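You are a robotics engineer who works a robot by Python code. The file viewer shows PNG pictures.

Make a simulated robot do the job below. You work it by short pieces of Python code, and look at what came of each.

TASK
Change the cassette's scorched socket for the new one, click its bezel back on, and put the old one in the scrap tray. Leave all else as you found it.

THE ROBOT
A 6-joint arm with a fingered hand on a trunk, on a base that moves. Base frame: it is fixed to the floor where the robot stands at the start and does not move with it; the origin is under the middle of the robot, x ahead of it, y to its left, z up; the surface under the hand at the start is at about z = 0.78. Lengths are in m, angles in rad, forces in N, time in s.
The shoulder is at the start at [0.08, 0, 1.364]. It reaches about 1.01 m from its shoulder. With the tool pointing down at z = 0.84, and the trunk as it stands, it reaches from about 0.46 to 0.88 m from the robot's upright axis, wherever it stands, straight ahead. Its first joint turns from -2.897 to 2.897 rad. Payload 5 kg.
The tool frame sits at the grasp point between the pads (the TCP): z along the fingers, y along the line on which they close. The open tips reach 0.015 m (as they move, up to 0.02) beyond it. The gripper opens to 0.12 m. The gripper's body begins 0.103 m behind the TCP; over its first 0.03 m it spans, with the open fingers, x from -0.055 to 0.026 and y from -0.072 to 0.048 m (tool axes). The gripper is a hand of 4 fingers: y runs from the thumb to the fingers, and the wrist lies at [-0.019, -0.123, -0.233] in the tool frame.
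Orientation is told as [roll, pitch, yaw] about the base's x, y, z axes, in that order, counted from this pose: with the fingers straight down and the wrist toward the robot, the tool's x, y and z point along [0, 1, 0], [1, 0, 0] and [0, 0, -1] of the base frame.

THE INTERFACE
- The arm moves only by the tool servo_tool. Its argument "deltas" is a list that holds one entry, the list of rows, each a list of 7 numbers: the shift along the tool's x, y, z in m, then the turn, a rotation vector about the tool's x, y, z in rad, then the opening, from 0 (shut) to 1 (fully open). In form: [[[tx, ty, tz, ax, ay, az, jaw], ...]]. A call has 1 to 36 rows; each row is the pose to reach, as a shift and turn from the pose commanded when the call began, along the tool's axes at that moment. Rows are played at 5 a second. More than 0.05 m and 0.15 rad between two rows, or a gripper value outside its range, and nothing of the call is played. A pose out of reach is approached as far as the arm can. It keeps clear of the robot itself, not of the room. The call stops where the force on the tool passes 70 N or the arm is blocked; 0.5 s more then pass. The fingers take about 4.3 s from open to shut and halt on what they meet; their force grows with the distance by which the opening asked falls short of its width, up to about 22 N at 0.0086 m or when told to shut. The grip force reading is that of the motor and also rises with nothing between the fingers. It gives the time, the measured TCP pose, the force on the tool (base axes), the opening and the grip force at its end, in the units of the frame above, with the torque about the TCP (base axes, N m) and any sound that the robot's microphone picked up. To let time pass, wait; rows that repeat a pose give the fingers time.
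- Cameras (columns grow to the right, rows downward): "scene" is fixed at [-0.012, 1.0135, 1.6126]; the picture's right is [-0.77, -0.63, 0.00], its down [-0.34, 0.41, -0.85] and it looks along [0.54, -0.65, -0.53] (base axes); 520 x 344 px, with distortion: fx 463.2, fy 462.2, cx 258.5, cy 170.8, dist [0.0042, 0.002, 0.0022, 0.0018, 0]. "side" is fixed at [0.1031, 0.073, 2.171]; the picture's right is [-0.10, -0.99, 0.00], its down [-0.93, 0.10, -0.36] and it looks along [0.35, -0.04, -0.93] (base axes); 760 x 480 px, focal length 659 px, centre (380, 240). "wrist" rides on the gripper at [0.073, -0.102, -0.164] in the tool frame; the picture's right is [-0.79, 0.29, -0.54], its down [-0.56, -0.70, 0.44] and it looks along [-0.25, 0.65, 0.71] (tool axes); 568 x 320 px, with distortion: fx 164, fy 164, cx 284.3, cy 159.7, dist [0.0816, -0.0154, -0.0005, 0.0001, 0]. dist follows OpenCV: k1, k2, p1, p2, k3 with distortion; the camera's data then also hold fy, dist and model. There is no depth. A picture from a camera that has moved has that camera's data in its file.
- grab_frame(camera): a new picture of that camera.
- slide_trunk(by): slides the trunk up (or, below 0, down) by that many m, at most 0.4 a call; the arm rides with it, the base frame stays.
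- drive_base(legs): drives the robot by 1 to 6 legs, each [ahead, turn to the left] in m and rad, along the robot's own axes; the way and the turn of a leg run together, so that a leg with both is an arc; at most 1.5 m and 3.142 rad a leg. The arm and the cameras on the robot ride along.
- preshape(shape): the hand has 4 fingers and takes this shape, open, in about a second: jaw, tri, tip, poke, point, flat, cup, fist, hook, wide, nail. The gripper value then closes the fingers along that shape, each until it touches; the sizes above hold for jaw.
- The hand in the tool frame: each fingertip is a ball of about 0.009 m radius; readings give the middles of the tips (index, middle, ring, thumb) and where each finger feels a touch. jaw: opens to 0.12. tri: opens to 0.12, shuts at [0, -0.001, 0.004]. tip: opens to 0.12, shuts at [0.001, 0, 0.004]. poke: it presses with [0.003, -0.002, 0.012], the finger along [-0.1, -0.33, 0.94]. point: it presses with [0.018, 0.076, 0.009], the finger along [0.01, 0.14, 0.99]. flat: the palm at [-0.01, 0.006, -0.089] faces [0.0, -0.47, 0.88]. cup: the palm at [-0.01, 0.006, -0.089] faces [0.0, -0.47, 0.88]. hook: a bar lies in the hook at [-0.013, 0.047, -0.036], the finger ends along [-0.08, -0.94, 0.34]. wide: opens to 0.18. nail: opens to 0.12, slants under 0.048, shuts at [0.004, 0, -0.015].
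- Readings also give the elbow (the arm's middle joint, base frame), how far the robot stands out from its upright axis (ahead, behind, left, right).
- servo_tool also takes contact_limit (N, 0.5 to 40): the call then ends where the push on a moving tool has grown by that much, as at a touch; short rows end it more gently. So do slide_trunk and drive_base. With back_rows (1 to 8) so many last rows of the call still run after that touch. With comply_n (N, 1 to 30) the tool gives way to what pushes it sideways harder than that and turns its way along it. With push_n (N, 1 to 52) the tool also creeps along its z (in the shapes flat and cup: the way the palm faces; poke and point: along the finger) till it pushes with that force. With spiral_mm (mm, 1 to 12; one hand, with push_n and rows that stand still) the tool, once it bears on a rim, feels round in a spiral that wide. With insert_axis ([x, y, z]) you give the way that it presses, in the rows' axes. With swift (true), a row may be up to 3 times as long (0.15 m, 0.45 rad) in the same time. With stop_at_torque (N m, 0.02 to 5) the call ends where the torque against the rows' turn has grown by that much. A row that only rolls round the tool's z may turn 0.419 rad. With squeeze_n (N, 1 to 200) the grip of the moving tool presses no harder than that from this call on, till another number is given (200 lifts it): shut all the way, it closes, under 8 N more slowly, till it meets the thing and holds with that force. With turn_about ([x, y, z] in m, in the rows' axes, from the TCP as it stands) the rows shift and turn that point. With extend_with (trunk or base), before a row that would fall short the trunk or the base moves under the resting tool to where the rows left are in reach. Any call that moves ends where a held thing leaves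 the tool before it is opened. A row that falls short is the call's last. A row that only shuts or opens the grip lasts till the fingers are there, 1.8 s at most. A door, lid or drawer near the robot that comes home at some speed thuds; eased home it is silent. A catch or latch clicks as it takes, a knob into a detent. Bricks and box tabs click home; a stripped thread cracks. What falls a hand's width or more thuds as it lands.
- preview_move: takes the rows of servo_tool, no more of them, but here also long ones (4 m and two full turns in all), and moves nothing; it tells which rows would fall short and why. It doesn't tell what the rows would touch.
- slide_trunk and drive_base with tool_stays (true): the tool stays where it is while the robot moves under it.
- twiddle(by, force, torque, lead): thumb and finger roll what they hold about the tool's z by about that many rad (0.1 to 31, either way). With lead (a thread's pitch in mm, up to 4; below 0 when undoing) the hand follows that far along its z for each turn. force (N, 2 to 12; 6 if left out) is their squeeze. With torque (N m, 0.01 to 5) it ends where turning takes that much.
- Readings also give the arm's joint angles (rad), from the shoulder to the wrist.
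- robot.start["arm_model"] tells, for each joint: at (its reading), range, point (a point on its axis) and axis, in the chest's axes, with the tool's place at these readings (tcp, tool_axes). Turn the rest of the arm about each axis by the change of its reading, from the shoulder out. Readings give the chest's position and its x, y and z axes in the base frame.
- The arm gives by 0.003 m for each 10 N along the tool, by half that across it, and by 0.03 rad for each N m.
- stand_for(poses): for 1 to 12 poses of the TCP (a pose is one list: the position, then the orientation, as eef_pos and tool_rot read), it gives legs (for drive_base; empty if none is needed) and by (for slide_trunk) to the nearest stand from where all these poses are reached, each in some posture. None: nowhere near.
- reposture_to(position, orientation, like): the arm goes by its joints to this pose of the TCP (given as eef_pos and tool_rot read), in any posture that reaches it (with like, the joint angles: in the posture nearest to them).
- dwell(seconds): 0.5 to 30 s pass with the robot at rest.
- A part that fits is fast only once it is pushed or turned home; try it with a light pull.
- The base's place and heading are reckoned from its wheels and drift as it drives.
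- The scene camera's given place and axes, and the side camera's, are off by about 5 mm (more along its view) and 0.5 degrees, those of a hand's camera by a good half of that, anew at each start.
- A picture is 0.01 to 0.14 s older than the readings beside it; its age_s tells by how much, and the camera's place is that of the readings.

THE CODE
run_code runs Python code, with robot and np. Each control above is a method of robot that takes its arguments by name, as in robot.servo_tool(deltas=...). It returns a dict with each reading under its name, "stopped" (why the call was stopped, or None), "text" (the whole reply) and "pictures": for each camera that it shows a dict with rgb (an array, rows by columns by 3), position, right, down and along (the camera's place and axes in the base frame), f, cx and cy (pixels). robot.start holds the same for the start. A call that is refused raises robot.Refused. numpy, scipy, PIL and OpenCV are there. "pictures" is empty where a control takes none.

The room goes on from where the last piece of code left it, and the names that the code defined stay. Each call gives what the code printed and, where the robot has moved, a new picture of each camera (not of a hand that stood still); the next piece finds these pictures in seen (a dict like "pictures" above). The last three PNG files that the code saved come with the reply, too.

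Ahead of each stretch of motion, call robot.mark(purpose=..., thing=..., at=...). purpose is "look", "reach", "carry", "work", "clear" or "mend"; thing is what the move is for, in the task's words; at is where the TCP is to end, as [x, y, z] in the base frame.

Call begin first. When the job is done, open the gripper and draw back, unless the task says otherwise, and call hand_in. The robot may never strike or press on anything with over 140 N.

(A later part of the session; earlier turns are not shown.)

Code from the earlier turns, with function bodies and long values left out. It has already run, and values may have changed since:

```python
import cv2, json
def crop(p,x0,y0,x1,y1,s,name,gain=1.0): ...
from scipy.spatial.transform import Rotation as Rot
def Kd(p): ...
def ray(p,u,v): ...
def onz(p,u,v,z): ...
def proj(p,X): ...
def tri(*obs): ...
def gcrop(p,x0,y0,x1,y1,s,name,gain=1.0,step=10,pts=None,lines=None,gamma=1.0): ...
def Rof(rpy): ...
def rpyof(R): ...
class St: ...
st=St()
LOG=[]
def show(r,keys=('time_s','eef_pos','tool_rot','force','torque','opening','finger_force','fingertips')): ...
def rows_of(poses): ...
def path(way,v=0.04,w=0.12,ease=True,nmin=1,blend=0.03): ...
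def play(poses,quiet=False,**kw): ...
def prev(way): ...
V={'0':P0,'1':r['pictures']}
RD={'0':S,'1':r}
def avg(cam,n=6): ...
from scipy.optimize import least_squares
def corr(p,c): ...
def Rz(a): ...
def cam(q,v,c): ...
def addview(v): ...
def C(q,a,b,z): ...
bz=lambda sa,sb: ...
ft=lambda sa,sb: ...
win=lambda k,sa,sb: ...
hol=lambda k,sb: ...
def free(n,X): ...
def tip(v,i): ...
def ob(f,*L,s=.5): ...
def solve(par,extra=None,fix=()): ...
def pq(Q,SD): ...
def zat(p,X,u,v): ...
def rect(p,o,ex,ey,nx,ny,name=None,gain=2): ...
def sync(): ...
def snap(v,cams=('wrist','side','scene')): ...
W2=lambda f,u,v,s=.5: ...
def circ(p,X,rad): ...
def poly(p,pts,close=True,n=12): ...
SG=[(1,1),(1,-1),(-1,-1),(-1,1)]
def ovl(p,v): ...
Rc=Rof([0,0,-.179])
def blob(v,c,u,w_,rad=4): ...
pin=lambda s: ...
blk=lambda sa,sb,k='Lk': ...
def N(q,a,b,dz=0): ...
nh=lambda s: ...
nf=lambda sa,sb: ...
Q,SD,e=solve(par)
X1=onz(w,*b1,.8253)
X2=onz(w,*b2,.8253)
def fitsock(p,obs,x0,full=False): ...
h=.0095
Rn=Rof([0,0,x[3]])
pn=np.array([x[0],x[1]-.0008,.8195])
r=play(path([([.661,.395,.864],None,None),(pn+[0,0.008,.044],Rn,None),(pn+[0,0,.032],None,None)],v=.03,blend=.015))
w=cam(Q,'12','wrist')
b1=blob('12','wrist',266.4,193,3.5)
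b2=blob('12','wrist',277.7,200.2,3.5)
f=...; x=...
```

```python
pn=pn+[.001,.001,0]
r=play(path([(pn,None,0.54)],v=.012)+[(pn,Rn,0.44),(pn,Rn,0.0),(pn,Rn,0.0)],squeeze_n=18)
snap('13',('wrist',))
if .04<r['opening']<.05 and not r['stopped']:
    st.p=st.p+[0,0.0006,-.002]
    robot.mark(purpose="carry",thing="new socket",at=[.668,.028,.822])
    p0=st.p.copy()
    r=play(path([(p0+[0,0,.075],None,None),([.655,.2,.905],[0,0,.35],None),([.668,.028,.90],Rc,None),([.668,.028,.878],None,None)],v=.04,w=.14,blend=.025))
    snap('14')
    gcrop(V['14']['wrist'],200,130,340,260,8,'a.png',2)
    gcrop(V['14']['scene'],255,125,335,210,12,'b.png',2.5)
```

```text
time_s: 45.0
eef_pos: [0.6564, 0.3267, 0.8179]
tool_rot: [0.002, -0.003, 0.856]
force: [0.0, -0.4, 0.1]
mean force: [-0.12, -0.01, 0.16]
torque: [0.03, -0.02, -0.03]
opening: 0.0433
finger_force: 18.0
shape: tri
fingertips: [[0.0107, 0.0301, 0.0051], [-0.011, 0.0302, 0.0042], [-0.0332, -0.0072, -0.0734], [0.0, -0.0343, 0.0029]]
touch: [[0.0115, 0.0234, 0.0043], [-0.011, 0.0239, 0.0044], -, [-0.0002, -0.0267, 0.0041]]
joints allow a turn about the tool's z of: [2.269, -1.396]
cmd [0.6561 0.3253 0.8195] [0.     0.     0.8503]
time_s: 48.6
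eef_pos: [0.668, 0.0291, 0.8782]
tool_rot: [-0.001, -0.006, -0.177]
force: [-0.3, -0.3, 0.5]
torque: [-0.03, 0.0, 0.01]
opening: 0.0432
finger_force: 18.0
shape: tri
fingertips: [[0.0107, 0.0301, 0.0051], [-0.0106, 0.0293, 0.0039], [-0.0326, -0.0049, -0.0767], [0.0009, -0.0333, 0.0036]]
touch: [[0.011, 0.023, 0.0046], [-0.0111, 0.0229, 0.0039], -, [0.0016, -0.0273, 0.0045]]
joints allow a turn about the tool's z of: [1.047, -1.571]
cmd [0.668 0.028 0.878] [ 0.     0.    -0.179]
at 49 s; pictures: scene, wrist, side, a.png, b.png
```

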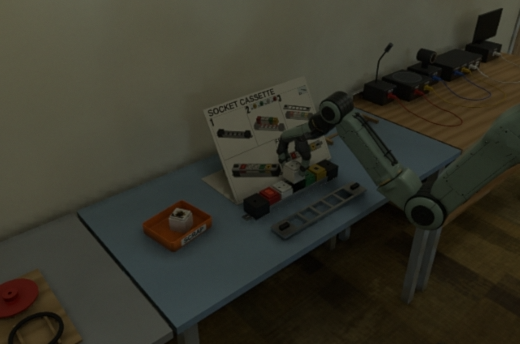

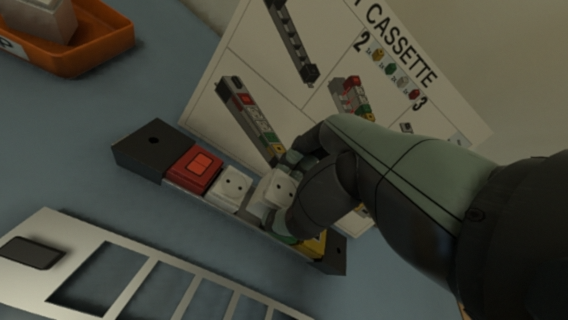

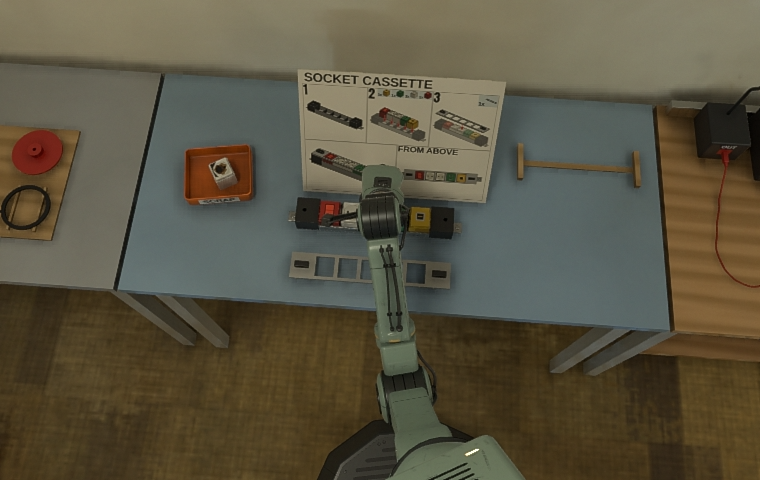

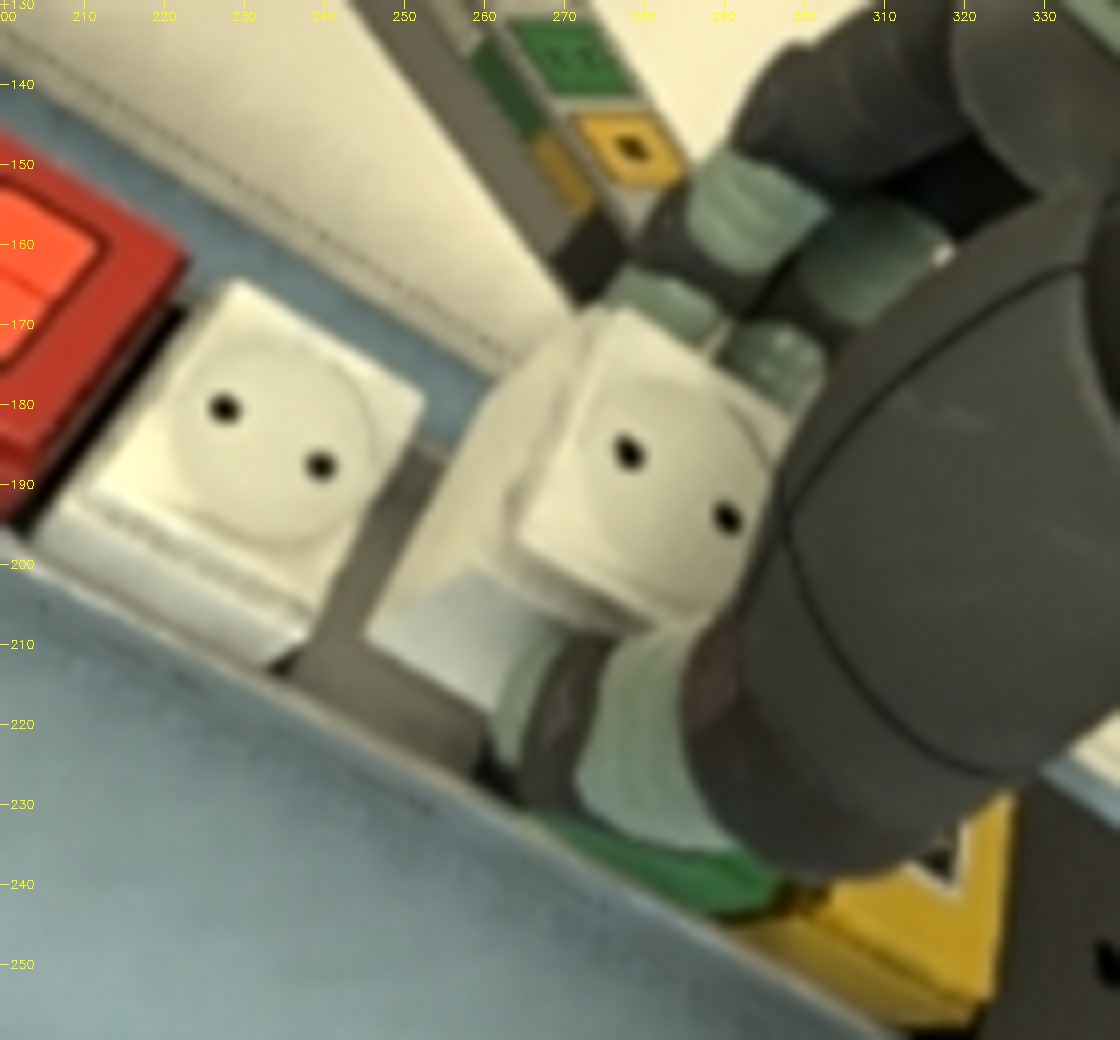

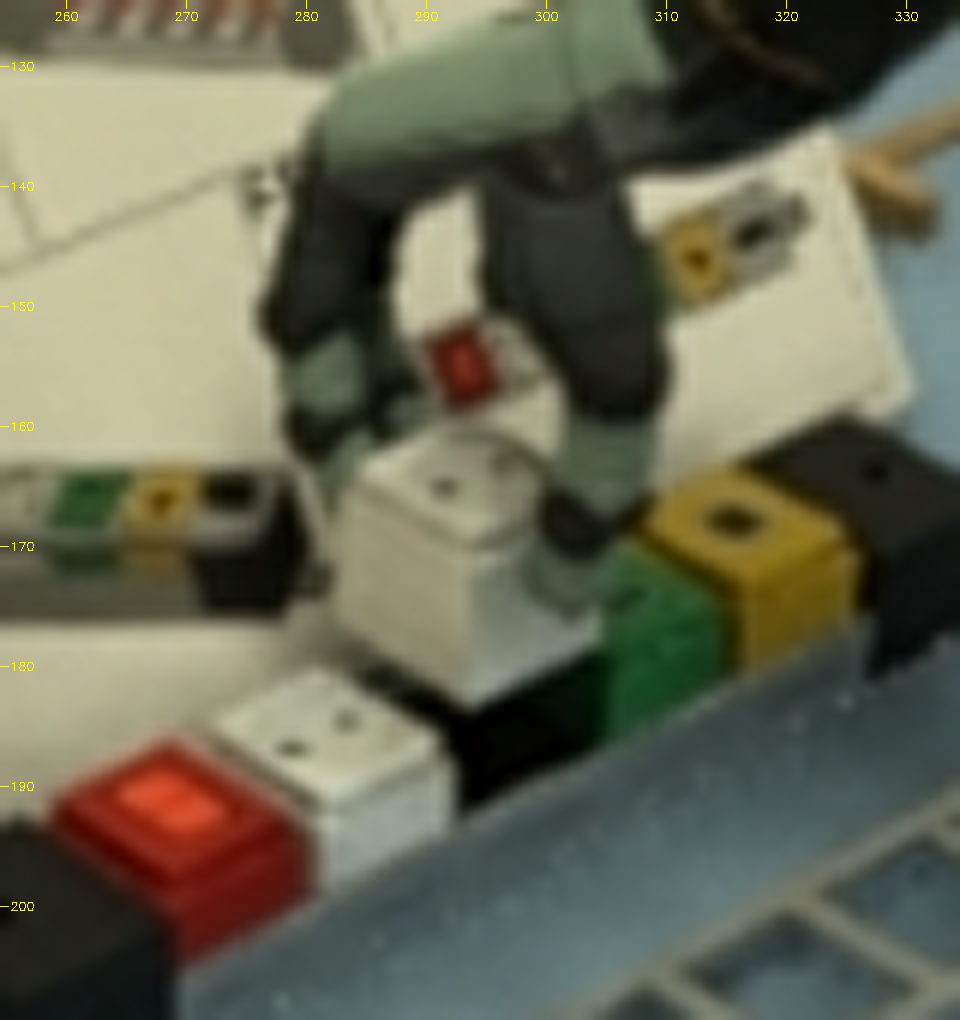

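```python
def toolpose(v): r=RD[v];return np.array(r['eef_pos']),Rof(r['tool_rot'])
def camtool():
    L=[]
    for v in ['1','2','4','5','6','7','8','9','10']:
        p=corr(V[v]['wrist'],np.array([Q[f'wrist{i}'] for i in range(6)]));t,R=toolpose(v)
        L.append([R.T@(p['position']-t),R.T@p['right'],R.T@p['down'],R.T@p['along']])
    print(np.std(L,0));m=np.mean(L,0);p=dict(p);p['position'],p['right'],p['down'],p['along']=m;return corr(p,np.zeros(6))
WT=camtool()
def locate(v,feats):
    """tool pose in the cassette-fit frame, from blobs in the wrist picture + reading as prior"""
    t0,R0_=toolpose(v);obs=[]
    for f,rad in feats:
        X=f(Q);uv=proj(WT,R0_.T@(X-t0))[0];obs.append((X,np.array(blob(v,'wrist',*uv,rad))))
    def res(x):
        R=Rot.from_rotvec(x[3:]).as_matrix()@R0_
        return np.r_[np.ravel([(proj(WT,R.T@(X-t0-x[:3]))[0]-uv)/.15 for X,uv in obs]),x[:2]/.001,x[2]/.0004,x[3:]/.0007]
    o=least_squares(res,np.zeros(6),x_scale=1e-3);print(v,t0,o.x,o.fun[:-6].round(1))
    return t0+o.x[:3],Rot.from_rotvec(o.x[3:]).as_matrix()@R0_
FE=[(pin(1),9),(pin(-1),4.5),(hol(1,1),3.8),(hol(1,-1),3.8)]
T7=locate('7',FE);T8=locate('8',FE);T14=locate('14',FE)
b1=blob('14','wrist',278,186,3.5);b2=blob('14','wrist',290.4,194.4,3.)
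for nm,T,z,pts in [('old',T7,-.0079,[((266,196.8),0),((278.5,167.6),0),((291.3,193.7),-.0005),((246.2,208.6),.045)]),('new',T14,-.0071,[((264.6,196.7),0),((277.5,167.8),0),(b2,-.0005),((245.2,208.6),.045),(b1,-.0005)])]:
    for uv,dz in pts:
        X=onz(WT,*uv,z+dz);Y=T[0]+T[1]@X;print(nm,X,Rz(Q['yaw']).T@(Y-[Q['cx'],Q['cy'],0]))
```

```text
[[0.001  0.0009 0.0007]
 [0.001  0.0011 0.0013]
 [0.0012 0.0012 0.0015]
 [0.001  0.0014 0.0012]]
7 [0.6684 0.0278 0.8222] [-0.0008  0.0005  0.0004  0.0003 -0.     -0.0002] [-0.5  0.  -0.4  0.7 -0.1 -1.   1.3  0.4]
8 [0.6688 0.0286 0.882 ] [-0.0009 -0.0004  0.0004  0.0003 -0.     -0.0003] [-0.4 -0.9 -0.3  0.5  0.7 -0.1  0.3  0.7]
14 [0.668  0.0291 0.8782] [-0.0006 -0.0013  0.0002  0.0002 -0.      0.0002] [-0.8  0.1 -0.5  0.1  0.5 -0.2  1.2  0.1]
old [ 0.0197 -0.02   -0.0079] [-0.0201  0.0198  0.8305]
old [ 0.0195  0.0237 -0.0079] [0.0236 0.0196 0.8306]
old [-0.0088  0.001  -0.0084] [ 0.0008 -0.0086  0.8311]
old [ 0.0226 -0.0244  0.0371] [-0.0244  0.0228  0.7855]
new [ 0.0209 -0.0204 -0.0071] [-0.0207  0.0205  0.8853]
new [ 0.0204  0.0231 -0.0071] [0.0228 0.02   0.8856]
new [-0.0084 -0.     -0.0076] [-0.0003 -0.0088  0.886 ]
new [ 0.0236 -0.0247  0.0379] [-0.0248  0.0231  0.8403]
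new [ 0.0105  0.0001 -0.0076] [-0.0002  0.0102  0.886 ]
at 49 s; pictures: none, as the robot has not moved
```

```python
p1=st.p+Rz(Q['yaw'])@[.0006,-.0003,0]
zs=[.873,.868,.863,.858,.853,.849,.846,.843,.840,.837,.834,.831,.828,.826,.824,.822,.820,.818]
r=play([(np.r_[p1[:2],z],Rc,0.) for z in zs],contact_limit=5)
snap('15')
gcrop(V['15']['wrist'],200,120,370,280,7,'a.png',2.)
gcrop(V['15']['scene'],255,135,335,210,12,'b.png',2.5)
```

```text
time_s: 52.9
eef_pos: [0.6683, 0.0278, 0.8234]
tool_rot: [-0.001, -0.011, -0.176]
force: [-0.7, -0.8, 1.1]
torque: [-0.03, -0.05, 0.03]
opening: 0.043
finger_force: 18.0
shape: tri
fingertips: [[0.0112, 0.0284, 0.0053], [-0.0113, 0.0296, 0.0054], [-0.0326, -0.0049, -0.0767], [-0.0007, -0.0343, 0.0039]]
touch: [[0.0109, 0.0231, 0.0048], [-0.0123, 0.0232, 0.0057], -, [0.0005, -0.0267, 0.0046]]
joints allow a turn about the tool's z of: [1.222, -1.92]
stopped in row 18: the force on the tool changed by as much as was asked; the commanded pose now lies on the row's line, as far along as the tool got
STOPPED stopped in row 18: the force on the tool changed by as much as was asked; the commanded pose now lies on the row's line, as far along as the tool got
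cmd [0.6683 0.0278 0.8234] [ 0.     0.    -0.179]
at 53 s; pictures: scene, wrist, side, a.png, b.png
```

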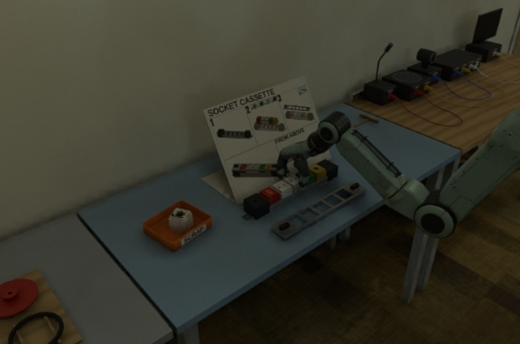

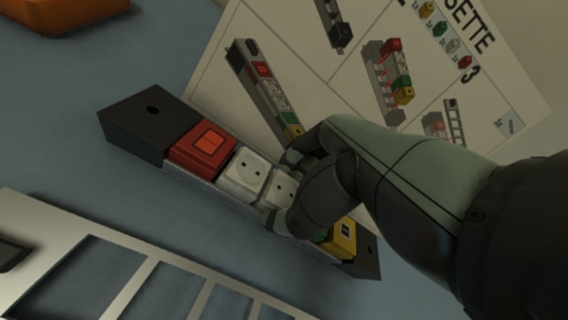

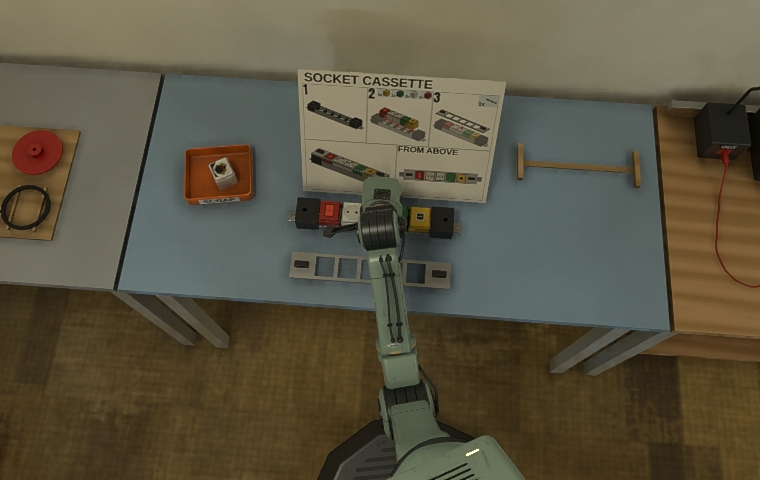

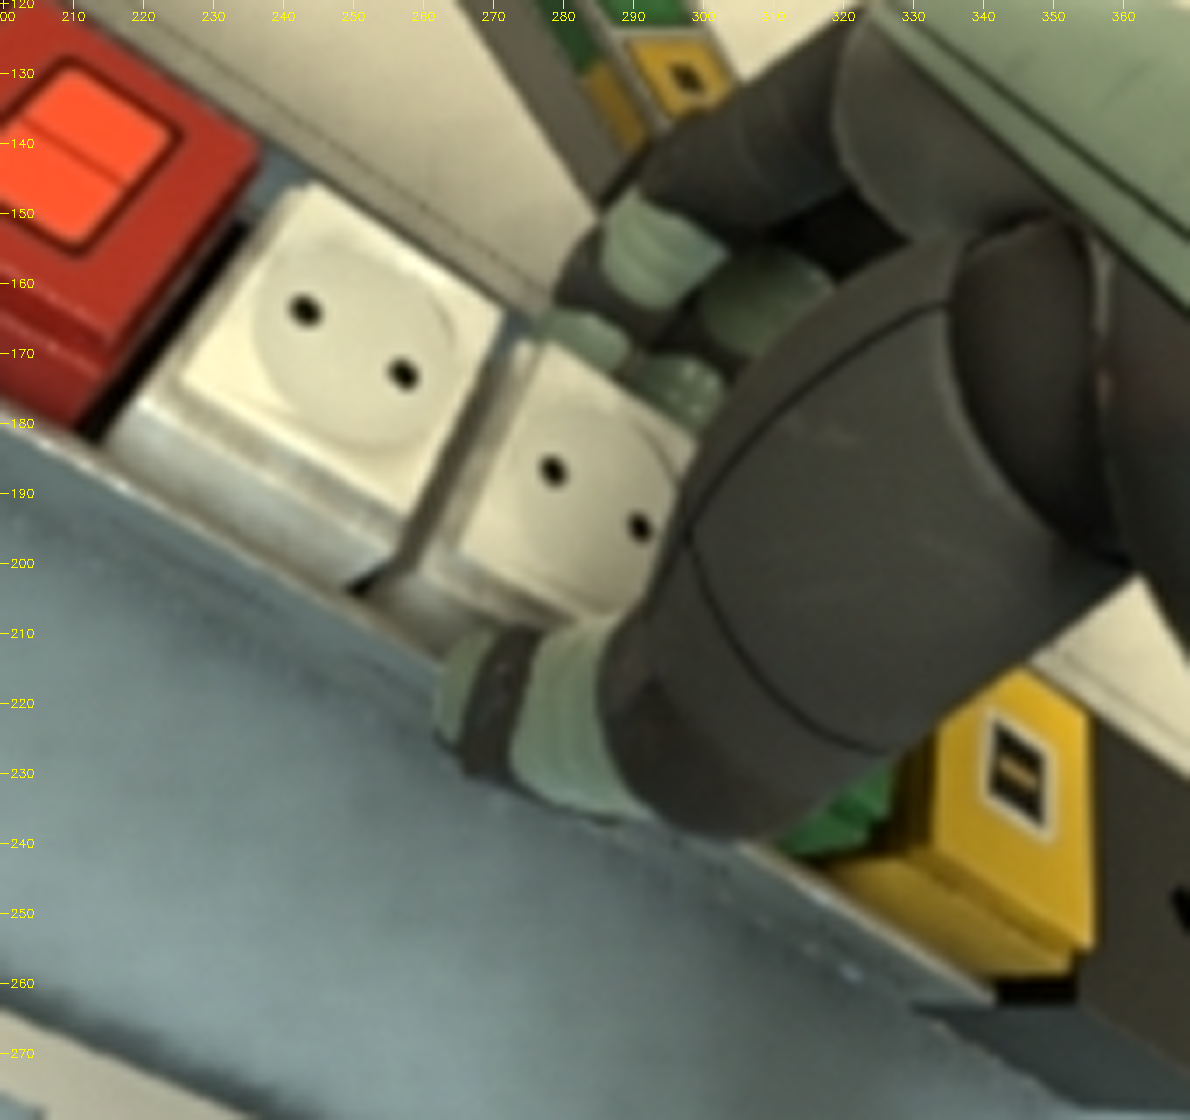

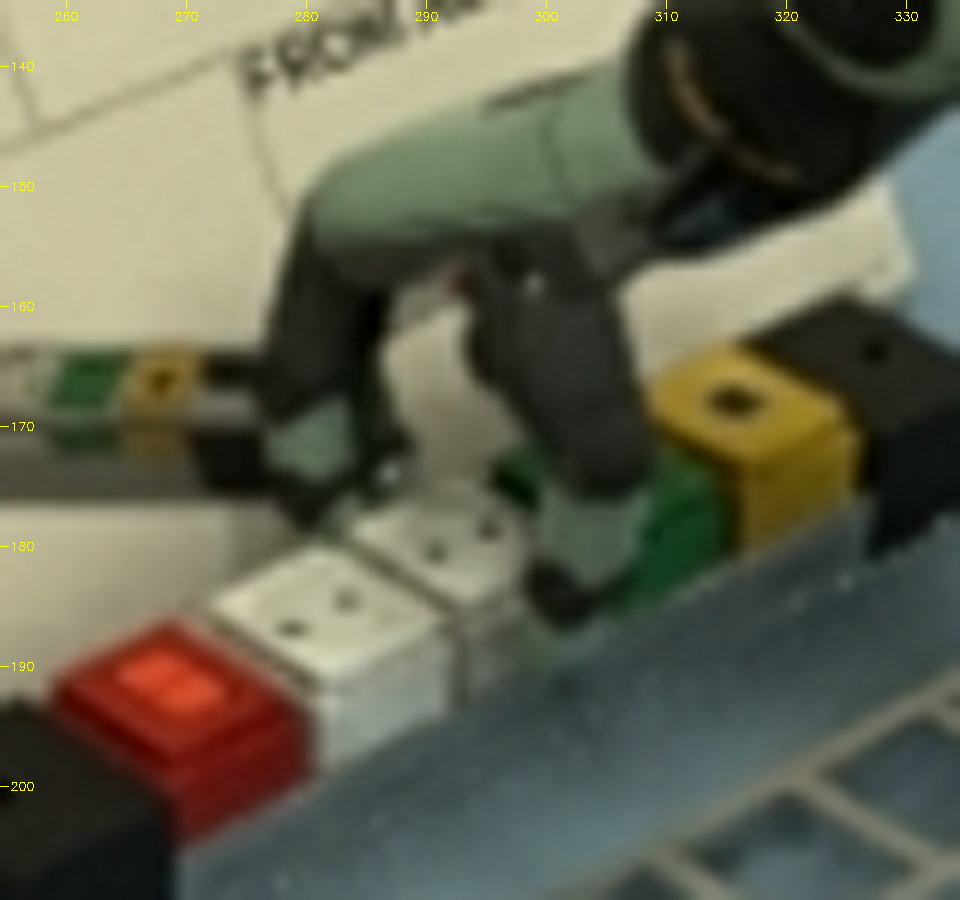

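```python
from scipy.ndimage import map_coordinates,gaussian_filter1d
HANDPOLY=np.array([[272,160],[288,135],[322,112],[345,108],[568,140],[568,320],[455,320],[445,290],[390,248],[362,208],[330,232],[305,250],[280,252],[254,238],[257,215],[270,205],[286,205],[294,190],[285,180]],np.float32)
BZ=dict(L=.175,W=.0293,wa=.0225,wb=.0205,pit=.05,cb=.150,cl=.016,cw=.006,ch=.008)
def bz_segs(B,p,t,R,wins=True):
    """segments as functions of B, in the bezel's frame (origin: middle of the top)"""
    out=[]
    for s in (1,-1):
        idx=[(a,b,c) for a in(1,-1) for b in(1,-1) for c in(0,1)]
        fs=[(lambda B,a=a,b=b,c=c,s=s:np.array([a*B['cw'],s*B['cb']+b*B['cl'],c*B['ch']])) for a,b,c in idx]
        uv=proj(p,[t+R@f(B) for f in fs]).astype(np.float32);hi=cv2.convexHull(uv,returnPoints=False)[:,0]
        out+=[(fs[i],fs[j],'cap') for i,j in zip(hi,np.roll(hi,-1))]
    fs=[(lambda B,a=a,b=b:np.array([a*B['W'],b*B['L'],0])) for a,b in SG]
    out+=[(fs[i],fs[(i+1)%4],'out') for i in range(4)]
    if wins:
        for k in range(-2,3):
            fs=[(lambda B,a=a,b=b,k=k:np.array([a*B['wa'],k*B['pit']+b*B['wb'],0])) for a,b in SG]
            out+=[(fs[i],fs[(i+1)%4],'win') for i in range(4)]
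    return out
def measure(p,segs,B,t,R,mask,search=2.,step=2.,thr=4):
    im=p['rgb'].astype(np.float32);H,Wd=im.shape[:2];M=[]
    ss=np.arange(-search-.6,search+.61,.1)
    for f0,f1,kind in segs:
        A,Bb=t+R@f0(B),t+R@f1(B)
        if min((A-p['position'])@p['along'],(Bb-p['position'])@p['along'])<.02: continue
        l=min(300,np.linalg.norm(np.diff(proj(p,[A,Bb]),axis=0)))
        if l<3.5: continue
        m=min(.4,2./l);al=np.linspace(m,1-m,max(1,int(l/(step if kind!='cap' else 1.))))
        X=A+al[:,None]*(Bb-A);uv=proj(p,X);d=proj(p,X+(Bb-A)*1e-3)-uv;d/=np.linalg.norm(d,axis=1)[:,None];n=np.c_[-d[:,1],d[:,0]]
        Y=X-p['position'];okk=(Y@p['along'])/np.linalg.norm(Y,axis=1)>.48
        g=(uv[:,None]+ss[None,:,None]*n[:,None]).astype(np.float32)
        pr=cv2.remap(im,g[...,0],g[...,1],cv2.INTER_CUBIC)
        gr=np.linalg.norm(gaussian_filter1d(pr,3,axis=1,order=1),axis=2)*10
        for i in range(len(al)):
            u,v=uv[i]
            if not(okk[i] and 4<u<Wd-4 and 4<v<H-4): continue
            if mask is not None and cv2.pointPolygonTest(mask,(float(u),float(v)),True)>-2: continue
            j=6+np.argmax(gr[i,6:-6])
            if j in(6,len(ss)-7) or gr[i,j]<thr: continue
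            M.append((f0,f1,al[i],n[i],uv[i]+ss[j]*n[i],min(gr[i,j]/20,1.),kind))
    return M
def poseR(x): return Rz(x[5])@Rot.from_euler('xy',x[3:5]).as_matrix()
def fitbz(cams,x0,freeB=(),prior=None,searches=(3,2,1.2),kinds=('cap','out','win'),verbose=True):
    x=np.array(x0,float);B=dict(BZ)
    for se in searches:
        Ms=[[m for m in measure(p,bz_segs(B,p,x[:3],poseR(x),wins),B,x[:3],poseR(x),mask,se if p['f']<200 else min(se,1.5)) if m[6] in kinds and (wins or m[6]=='cap')] for p,mask,wins in cams]
        def loc(M,B): return np.array([(1-m[2])*m[0](B)+m[2]*m[1](B) for m in M])
        Ls=[loc(M,B) for M in Ms];A=[(np.array([m[3] for m in M]),np.array([m[4] for m in M]),np.array([m[5] for m in M])) for M in Ms]
        def res(y,split=False):
            B2=dict(B);B2.update(zip(freeB,y[6:]));o=[]
            for (p,_,_),M,L,(n,uv,wt) in zip(cams,Ms,Ls,A):
                X=(loc(M,B2) if freeB else L)@poseR(y).T+y[:3]
                o.append(((proj(p,X)-uv)*n).sum(1)*wt/.25)
            if split: return o
            if prior is not None: o.append((y[:6]-x0)/prior)
            return np.concatenate(o)
        o=least_squares(res,np.r_[x,[B[k] for k in freeB]],x_scale=1e-3,loss='cauchy')
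        x=o.x[:6];B.update(zip(freeB,o.x[6:]))
    if verbose: print(x,{k:round(float(B[k]),4) for k in freeB},[(len(e),round(float(np.median(abs(e))*.25),2)) for e in res(o.x,True)])
    return x,B
def wcam(v,T=None):
    t,R=T if T is not None else toolpose(v);p=dict(WT);p['rgb']=V[v]['wrist']['rgb']
    p['position']=t+R@WT['position']
    for k in('right','down','along'):p[k]=R@WT[k]
    return p
def bzlines(p,x): return [poly(p,[x[:3]+poseR(x)@a(BZ),x[:3]+poseR(x)@b(BZ)],False) for a,b,_ in bz_segs(BZ,p,x[:3],poseR(x))]
xs=np.array([Q['cx'],Q['cy'],Q['zb'],0,0,Q['yaw']])
x,B=fitbz([(cam(Q,v,'wrist'),HANDPOLY,True) for v in '012']+[(cam(Q,'0','side'),None,True),(cam(Q,'0','scene'),None,False)],xs,freeB=('cb','cl','cw','ch','L','W','wa','wb'))
print(xs);BZ.update(B);xseat=x
for v in '123': fitbz([(cam(Q,v,'wrist'),HANDPOLY,True)],xs)
print('table')
xt0=np.array([.549,.049,.7945,0,0,-.18])
xt,_=fitbz([(cam(Q,'11','side'),None,True),(cam(Q,'9','scene'),None,False)],xt0)
ARM=np.array([[355,160],[410,160],[425,480],[370,480]],np.float32)
fitbz([(cam(Q,'15','side'),ARM,True),(cam(Q,'15','scene'),None,False)],xt)
xt,_=fitbz([(wcam('14',T14),HANDPOLY,True),(cam(Q,'15','side'),ARM,True),(cam(Q,'15','scene'),None,False)],xt)
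p=wcam('14',T14);gcrop(p,0,190,320,320,4,'a.png',1.5,lines=[l for l in bzlines(p,xt) if abs(l).max()<600])
```

```text
[ 0.6675  0.0281  0.8308  0.0003  0.0295 -0.1794] {'cb': 0.1502, 'cl': 0.0154, 'cw': 0.0062, 'ch': 0.0109, 'L': 0.1752, 'W': 0.0301, 'wa': 0.0225, 'wb': 0.02} [(223, 0.22), (455, 0.2), (572, 0.12), (428, 0.2), (32, 0.26)]
[ 0.6677  0.0281  0.8302  0.      0.     -0.179 ]
[ 0.6674  0.0279  0.831   0.0021  0.0297 -0.1782] {} [(455, 0.19)]
[ 0.6676  0.0282  0.8307 -0.0002  0.0286 -0.18  ] {} [(561, 0.13)]
[ 0.6681  0.0274  0.8318 -0.0008  0.0264 -0.1802] {} [(549, 0.14)]
table
[ 0.5492  0.0504  0.7972 -0.0005  0.0291 -0.1798] {} [(438, 0.2), (44, 0.18)]
[ 0.5492  0.0503  0.7974 -0.0034  0.0349 -0.1814] {} [(288, 0.17), (41, 0.13)]
[ 0.5498  0.0506  0.7963 -0.0026 -0.0196 -0.179 ] {} [(560, 0.21), (289, 0.21), (44, 0.2)]
at 53 s; pictures: a.png
```

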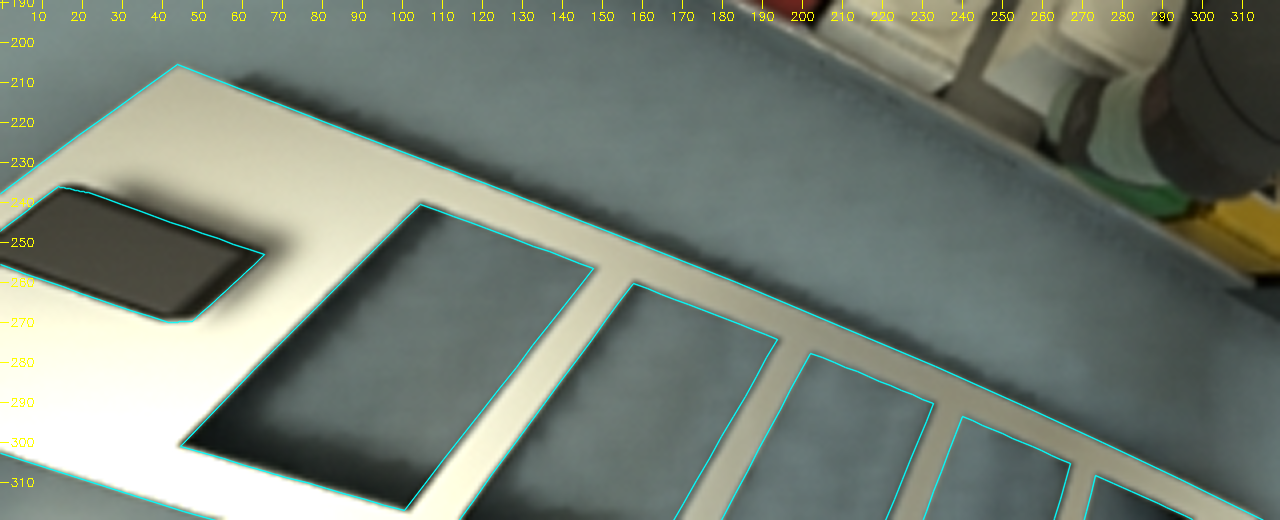

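```python
st.p=np.r_[p1[:2],.8232];st.R=Rof([0,-.005,-.178])
robot.mark(purpose="work",thing="new socket",at=list(map(float,st.p)))
r=play([(st.p,st.R,0.)]*3,push_n=10)
st.p=np.r_[p1[:2],r['eef_pos'][2]-.0003*max(r['force'][2],0)]
robot.mark(purpose="clear",thing="new socket",at=[float(p1[0]),float(p1[1]),.865])
p2=np.r_[p1[:2],.8225]
r=play([(st.p,st.R,.40),(p2,st.R,.45),(p2,st.R,.5)],quiet=True);print(r['eef_pos'],r['opening'],r['force'],r['stopped'])
pg=np.array([.5500,.0500,.7978])
robot.mark(purpose="reach",thing="bezel",at=list(map(float,pg)))
r=play(path([(p2+[0,0,.052],Rc,.58),(pg+[0,0,.075],None,.64),(pg+[0,0,.03],None,.64)],v=.03,blend=.02))
snap('16')
x,_=fitbz([(wcam('16'),HANDPOLY,True),(cam(Q,'16','side'),ARM,True)],xt0)
p=wcam('16');gcrop(p,70,30,420,300,4,'a.png',2,lines=[l for l in bzlines(p,x) if abs(l).max()<600])
```

```text
time_s: 53.8
eef_pos: [0.6694, 0.0268, 0.8217]
tool_rot: [0.003, -0.012, -0.175]
force: [-0.6, 0.3, 8.2]
mean force: [-0.93, -0.03, 6.0]
torque: [-0.09, -0.07, 0.02]
opening: 0.043
finger_force: 18.1
shape: tri
fingertips: [[0.0111, 0.029, 0.0042], [-0.0113, 0.0296, 0.0054], [-0.0326, -0.0049, -0.0767], [-0.0007, -0.0343, 0.0039]]
touch: [[0.0108, 0.0225, 0.0038], [-0.0147, 0.0241, 0.0081], -, [0.0001, -0.0285, 0.0042]]
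joints allow a turn about the tool's z of: [1.222, -1.92]
cmd [0.6694 0.0268 0.8217] [ 0.    -0.005 -0.178]
[0.669, 0.0265, 0.8199] 0.0607 [0.6, 0.2, -0.5] None
time_s: 58.7
eef_pos: [0.5505, 0.0508, 0.8258]
tool_rot: [0.001, 0.002, -0.177]
force: [0.2, -0.6, 0.2]
torque: [-0.02, 0.01, -0.04]
opening: 0.0762
finger_force: 0.1
shape: tri
fingertips: [[0.0113, 0.0476, 0.0046], [-0.0109, 0.0464, 0.0048], [-0.0331, -0.0083, -0.0658], [0.0001, -0.0478, 0.0043]]
joints allow a turn about the tool's z of: [0.873, -1.571]
cmd [0.55   0.05   0.8278] [ 0.     0.    -0.179]
[ 0.5501  0.0501  0.7977  0.0033  0.0307 -0.1797] {} [(578, 0.13), (281, 0.4)]
at 59 s; pictures: scene, wrist, side, a.png
```

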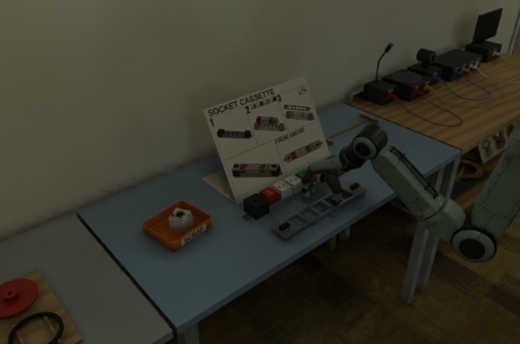

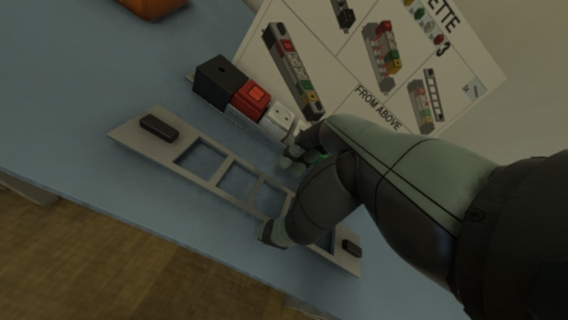

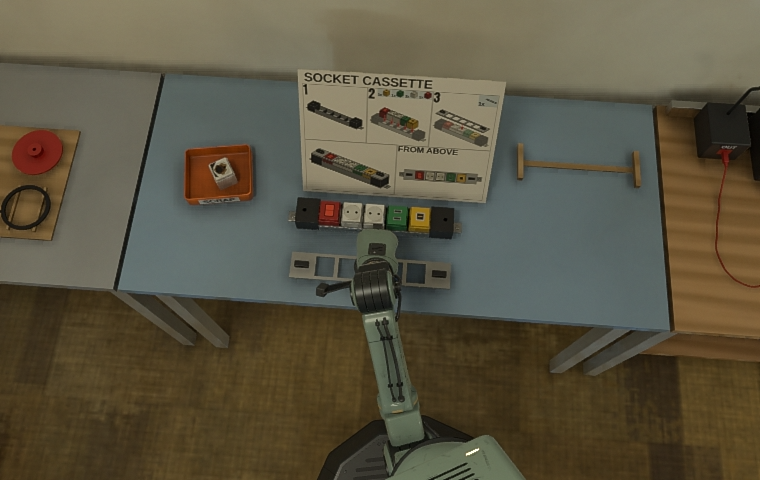

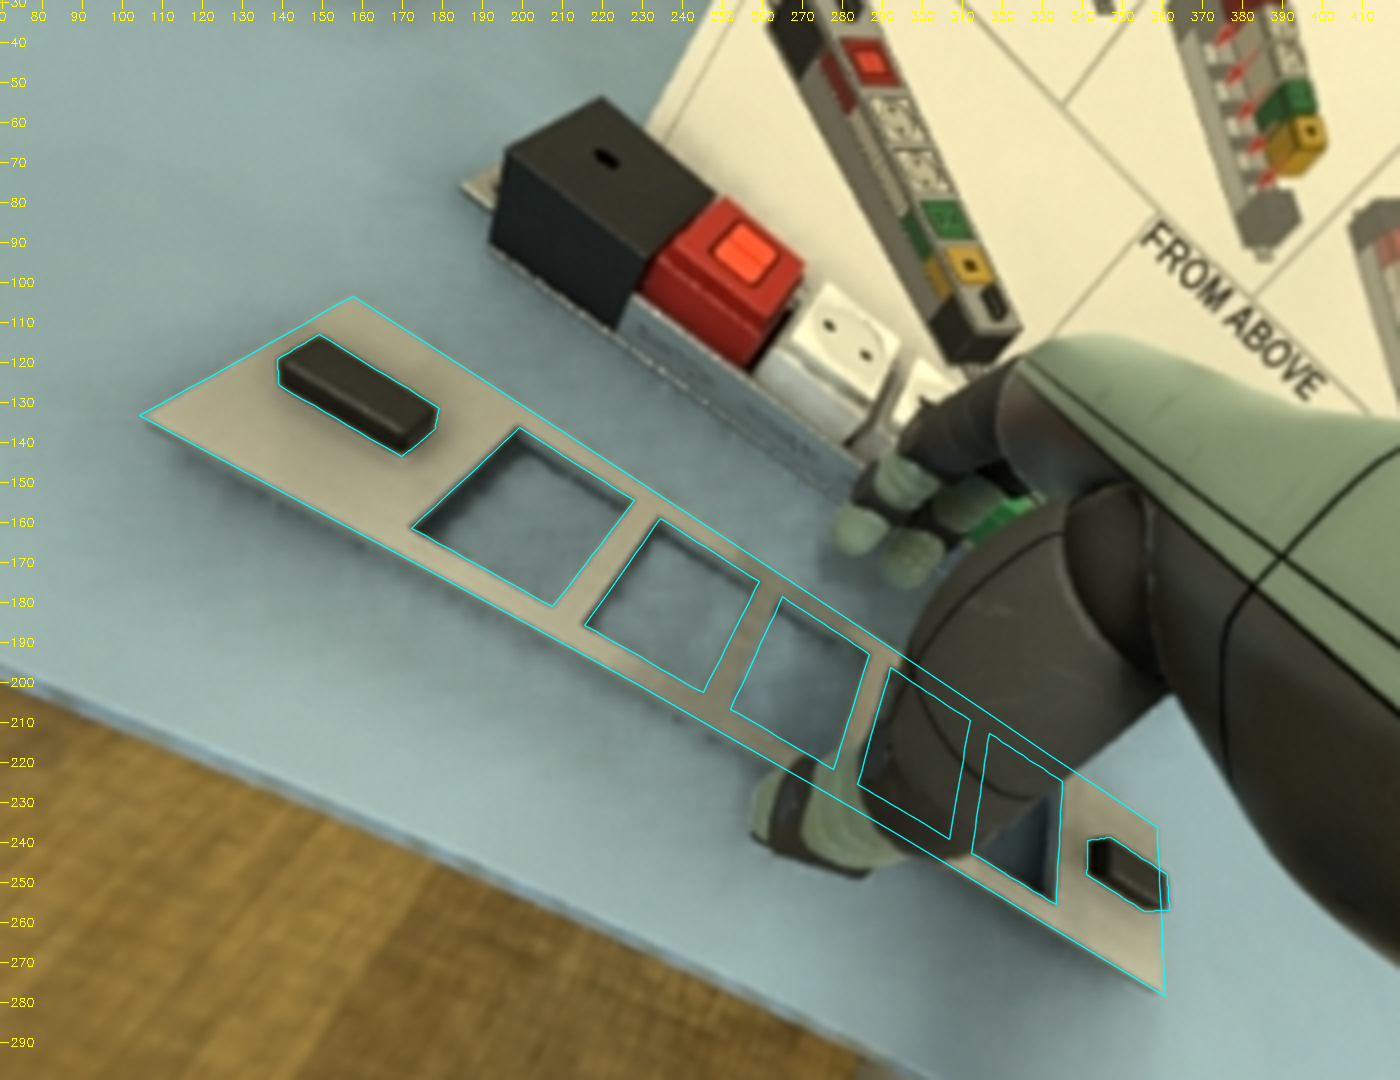

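```python
st.p=np.array([.5500,.0502,.8256]);pg=np.array([.5500,.0500,.7977])
r=play(path([(pg,None,0.6)],v=.012)+[(pg,Rc,0.52),(pg,Rc,0.0),(pg,Rc,0.0)],squeeze_n=18)
snap('17',('wrist',))
if .048<r['opening']<.058 and not r['stopped']:
    robot.mark(purpose="carry",thing="bezel",at=[.668,.028,.8305])
    r=play(path([(pg+[0,0,.072],None,None),([.6682,.0277,.87],None,None),([.6682,.0277,.850],None,None)],v=.028,blend=.018))
    snap('18')
    x,_=fitbz([(wcam('18'),HANDPOLY,True)],np.r_[r['eef_pos'],0,0.03,-.179],searches=(5,3,2,1.2))
    p=wcam('18');gcrop(p,70,50,400,300,4,'a.png',2,lines=[l for l in bzlines(p,x) if abs(l).max()<600])
    gcrop(V['18']['scene'],235,130,345,228,10,'b.png',2.5)
```

```text
time_s: 62.0
eef_pos: [0.5496, 0.0503, 0.7977]
tool_rot: [0.001, 0.002, -0.177]
force: [0.3, 0.3, 0.8]
mean force: [-0.01, 0.03, 0.0]
torque: [-0.02, -0.01, 0.0]
opening: 0.052
finger_force: 17.7
shape: tri
fingertips: [[0.0118, 0.0346, 0.0055], [-0.0111, 0.0331, 0.0053], [-0.0323, -0.0071, -0.0741], [-0.0007, -0.0379, 0.0045]]
touch: [[0.0116, 0.0282, 0.0045], [-0.0107, 0.0285, 0.0051], -, [0.0001, -0.0306, 0.0035]]
joints allow a turn about the tool's z of: [1.047, -1.571]
cmd [0.55   0.05   0.7977] [ 0.     0.    -0.179]
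time_s: 64.7
eef_pos: [0.6683, 0.0282, 0.8494]
tool_rot: [0.001, 0.002, -0.176]
force: [0.0, -0.7, -1.7]
torque: [-0.01, -0.02, -0.01]
opening: 0.0515
finger_force: 18.1
shape: tri
fingertips: [[0.0118, 0.0346, 0.0055], [-0.0111, 0.0331, 0.0053], [-0.033, -0.0065, -0.0779], [-0.0007, -0.0379, 0.0045]]
touch: [[0.011, 0.0283, 0.0052], [-0.0114, 0.0285, 0.0051], -, [0.0001, -0.0307, 0.0039]]
joints allow a turn about the tool's z of: [1.222, -1.745]
cmd [0.6682 0.0277 0.85  ] [ 0.     0.    -0.179]
[ 0.6681  0.0291  0.8487 -0.0022  0.0158 -0.1831] {} [(553, 0.12)]
at 65 s; pictures: scene, wrist, side, a.png, b.png
```

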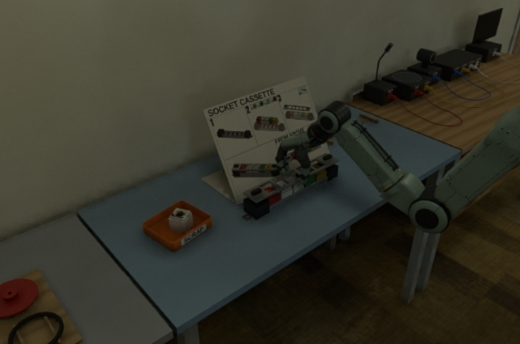

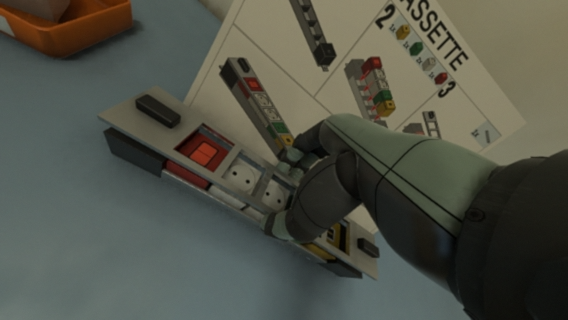

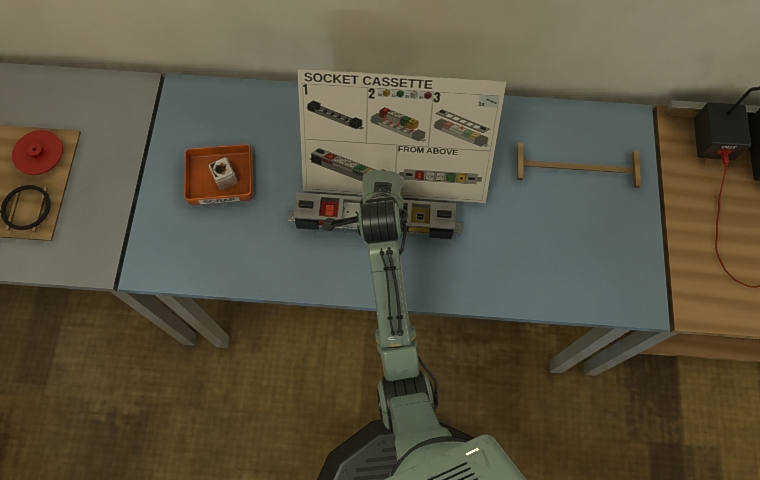

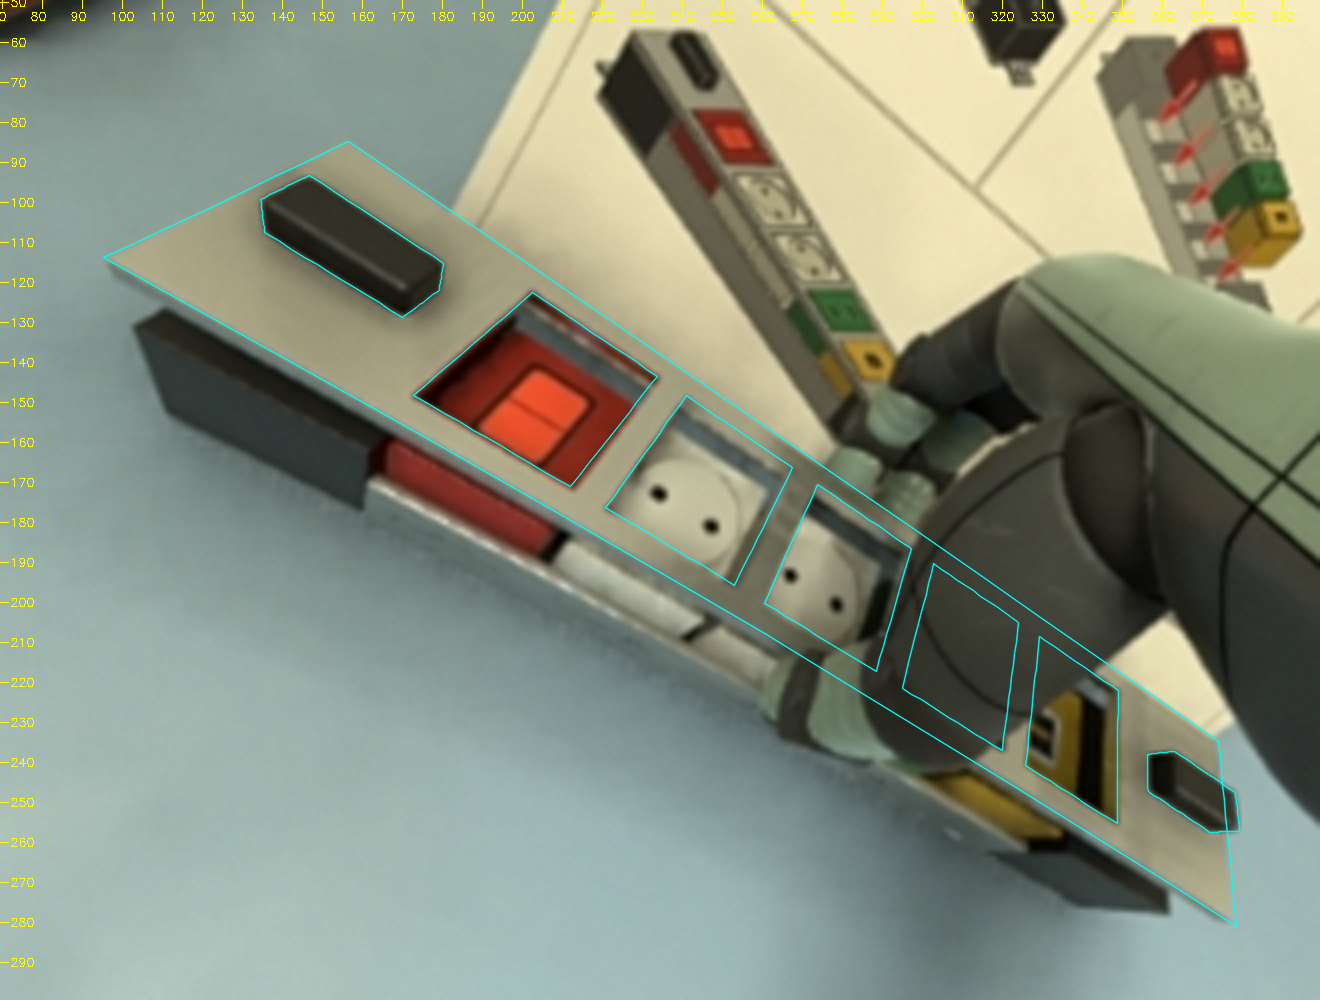

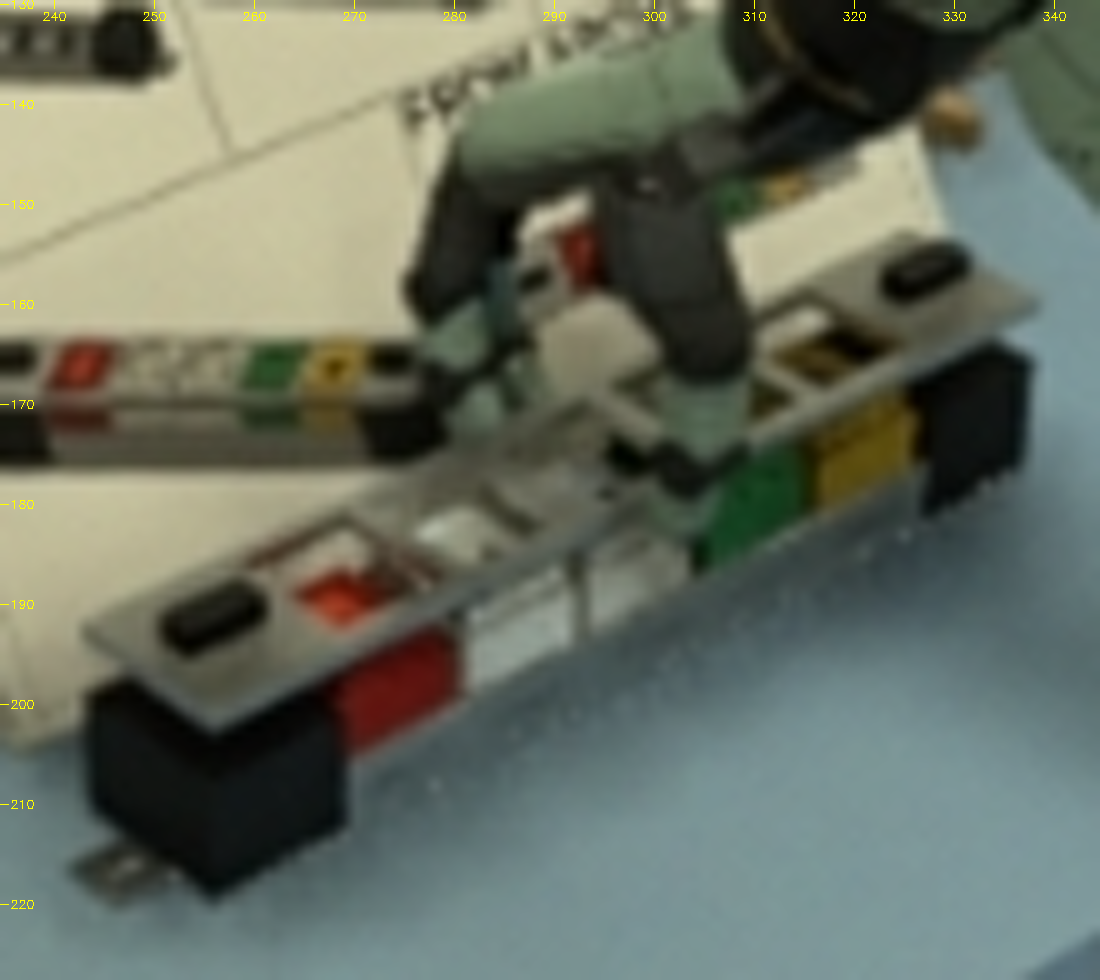

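```python
FH=[(hol(1,1),3.8),(hol(1,-1),3.8)]
TT={}
for v in ['2','3','4','18']:
    TT[v]=locate(v,FH)
    x0=np.r_[RD[v]['eef_pos'],0,0.02,-.179]
    x,_=fitbz([(wcam(v,TT[v]),HANDPOLY,True)],x0,searches=(5,3,2,1.2))
    x0=x.copy();x0[4]=0.02
    fitbz([(wcam(v,TT[v]),HANDPOLY,True)],x0,kinds=('cap',),prior=np.array([1,1,1,1,.005,1]))
    fitbz([(wcam(v,TT[v]),HANDPOLY,True)],x0,kinds=('cap','win'))
    if 'side' in V[v]:
        print('fixed cams');fitbz([(cam(Q,v,'side'),None,False),(cam(Q,v,'scene'),None,False)],x0,kinds=('cap',),prior=np.array([1,1,1,1,.002,1]))
# shift of the side picture between views
def shift(a,b,box):
    x0,y0,x1,y1=box;A=a['rgb'][y0:y1,x0:x1].astype(np.float32).mean(2);B=b['rgb'][y0:y1,x0:x1].astype(np.float32).mean(2)
    return cv2.findTransformECC(A,B,np.eye(2,3,dtype=np.float32),cv2.MOTION_TRANSLATION,(3,100,1e-6),None,3)[1][:,2]
for v in ['2','4','18']: print(v,shift(V['0']['side'],V[v]['side'],(300,65,500,150)),shift(V['0']['side'],V[v]['side'],(0,120,90,245)))
```

```text
2 [0.6696 0.0255 0.8301] [-0.0003  0.0002  0.      0.     -0.      0.    ] [-0.3 -0.3  0.3  0.3]
[ 0.668   0.0279  0.8315 -0.0012  0.0304 -0.179 ] {} [(561, 0.14)]
[ 0.6679  0.0277  0.8317  0.0004  0.0183 -0.1774] {} [(189, 0.1)]
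[ 0.668   0.0278  0.8316 -0.0007  0.0122 -0.1783] {} [(380, 0.2)]
fixed cams
[ 0.6668  0.0282  0.8326 -0.0027  0.02   -0.1817] {} [(75, 0.09), (32, 0.1)]
3 [0.6673 0.0269 0.8305] [ 0.0011  0.0003  0.0002  0.     -0.     -0.    ] [-0.4 -0.6  0.5  0.3]
[ 0.6683  0.0277  0.831  -0.0018  0.0275 -0.1789] {} [(550, 0.15)]
[ 0.6683  0.0277  0.8312 -0.0025  0.0178 -0.1787] {} [(186, 0.1)]
[ 0.6684  0.0277  0.8311 -0.0016  0.0099 -0.1785] {} [(371, 0.19)]
4 [0.669  0.0273 0.8554] [-0.0001  0.0002 -0.     -0.      0.      0.    ] [-0. -0. -0.  0.]
[ 0.6689  0.0284  0.8553 -0.0171  0.0169 -0.186 ] {} [(563, 0.12)]
[ 0.6688  0.0281  0.8555 -0.015   0.018  -0.1842] {} [(184, 0.1)]
[ 0.6689  0.0285  0.8555 -0.0199 -0.0019 -0.1867] {} [(362, 0.18)]
fixed cams
[ 0.667   0.0285  0.857  -0.0172  0.02   -0.1871] {} [(76, 0.1), (32, 0.09)]
18 [0.6683 0.0282 0.8494] [ 0.0004 -0.0011  0.0001 -0.     -0.     -0.    ] [-0.3  0.1  0.5 -0.1]
[ 0.6685  0.028   0.8488 -0.0021  0.0158 -0.183 ] {} [(554, 0.12)]
[ 0.6682  0.0274  0.8492  0.0027  0.0173 -0.1796] {} [(185, 0.09)]
[ 0.6685  0.0281  0.8489 -0.0041  0.0015 -0.1838] {} [(352, 0.16)]
fixed cams
[ 0.667   0.0274  0.85   -0.0001  0.02   -0.1803] {} [(76, 0.1), (32, 0.1)]
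2 [-0.0066 -0.0038] [-0.0086  0.013 ]
4 [-0.0068 -0.0057] [-0.0037  0.0172]
18 [-0.0081 -0.005 ] [-0.0057  0.0205]
at 65 s; pictures: none, as the robot has not moved
```

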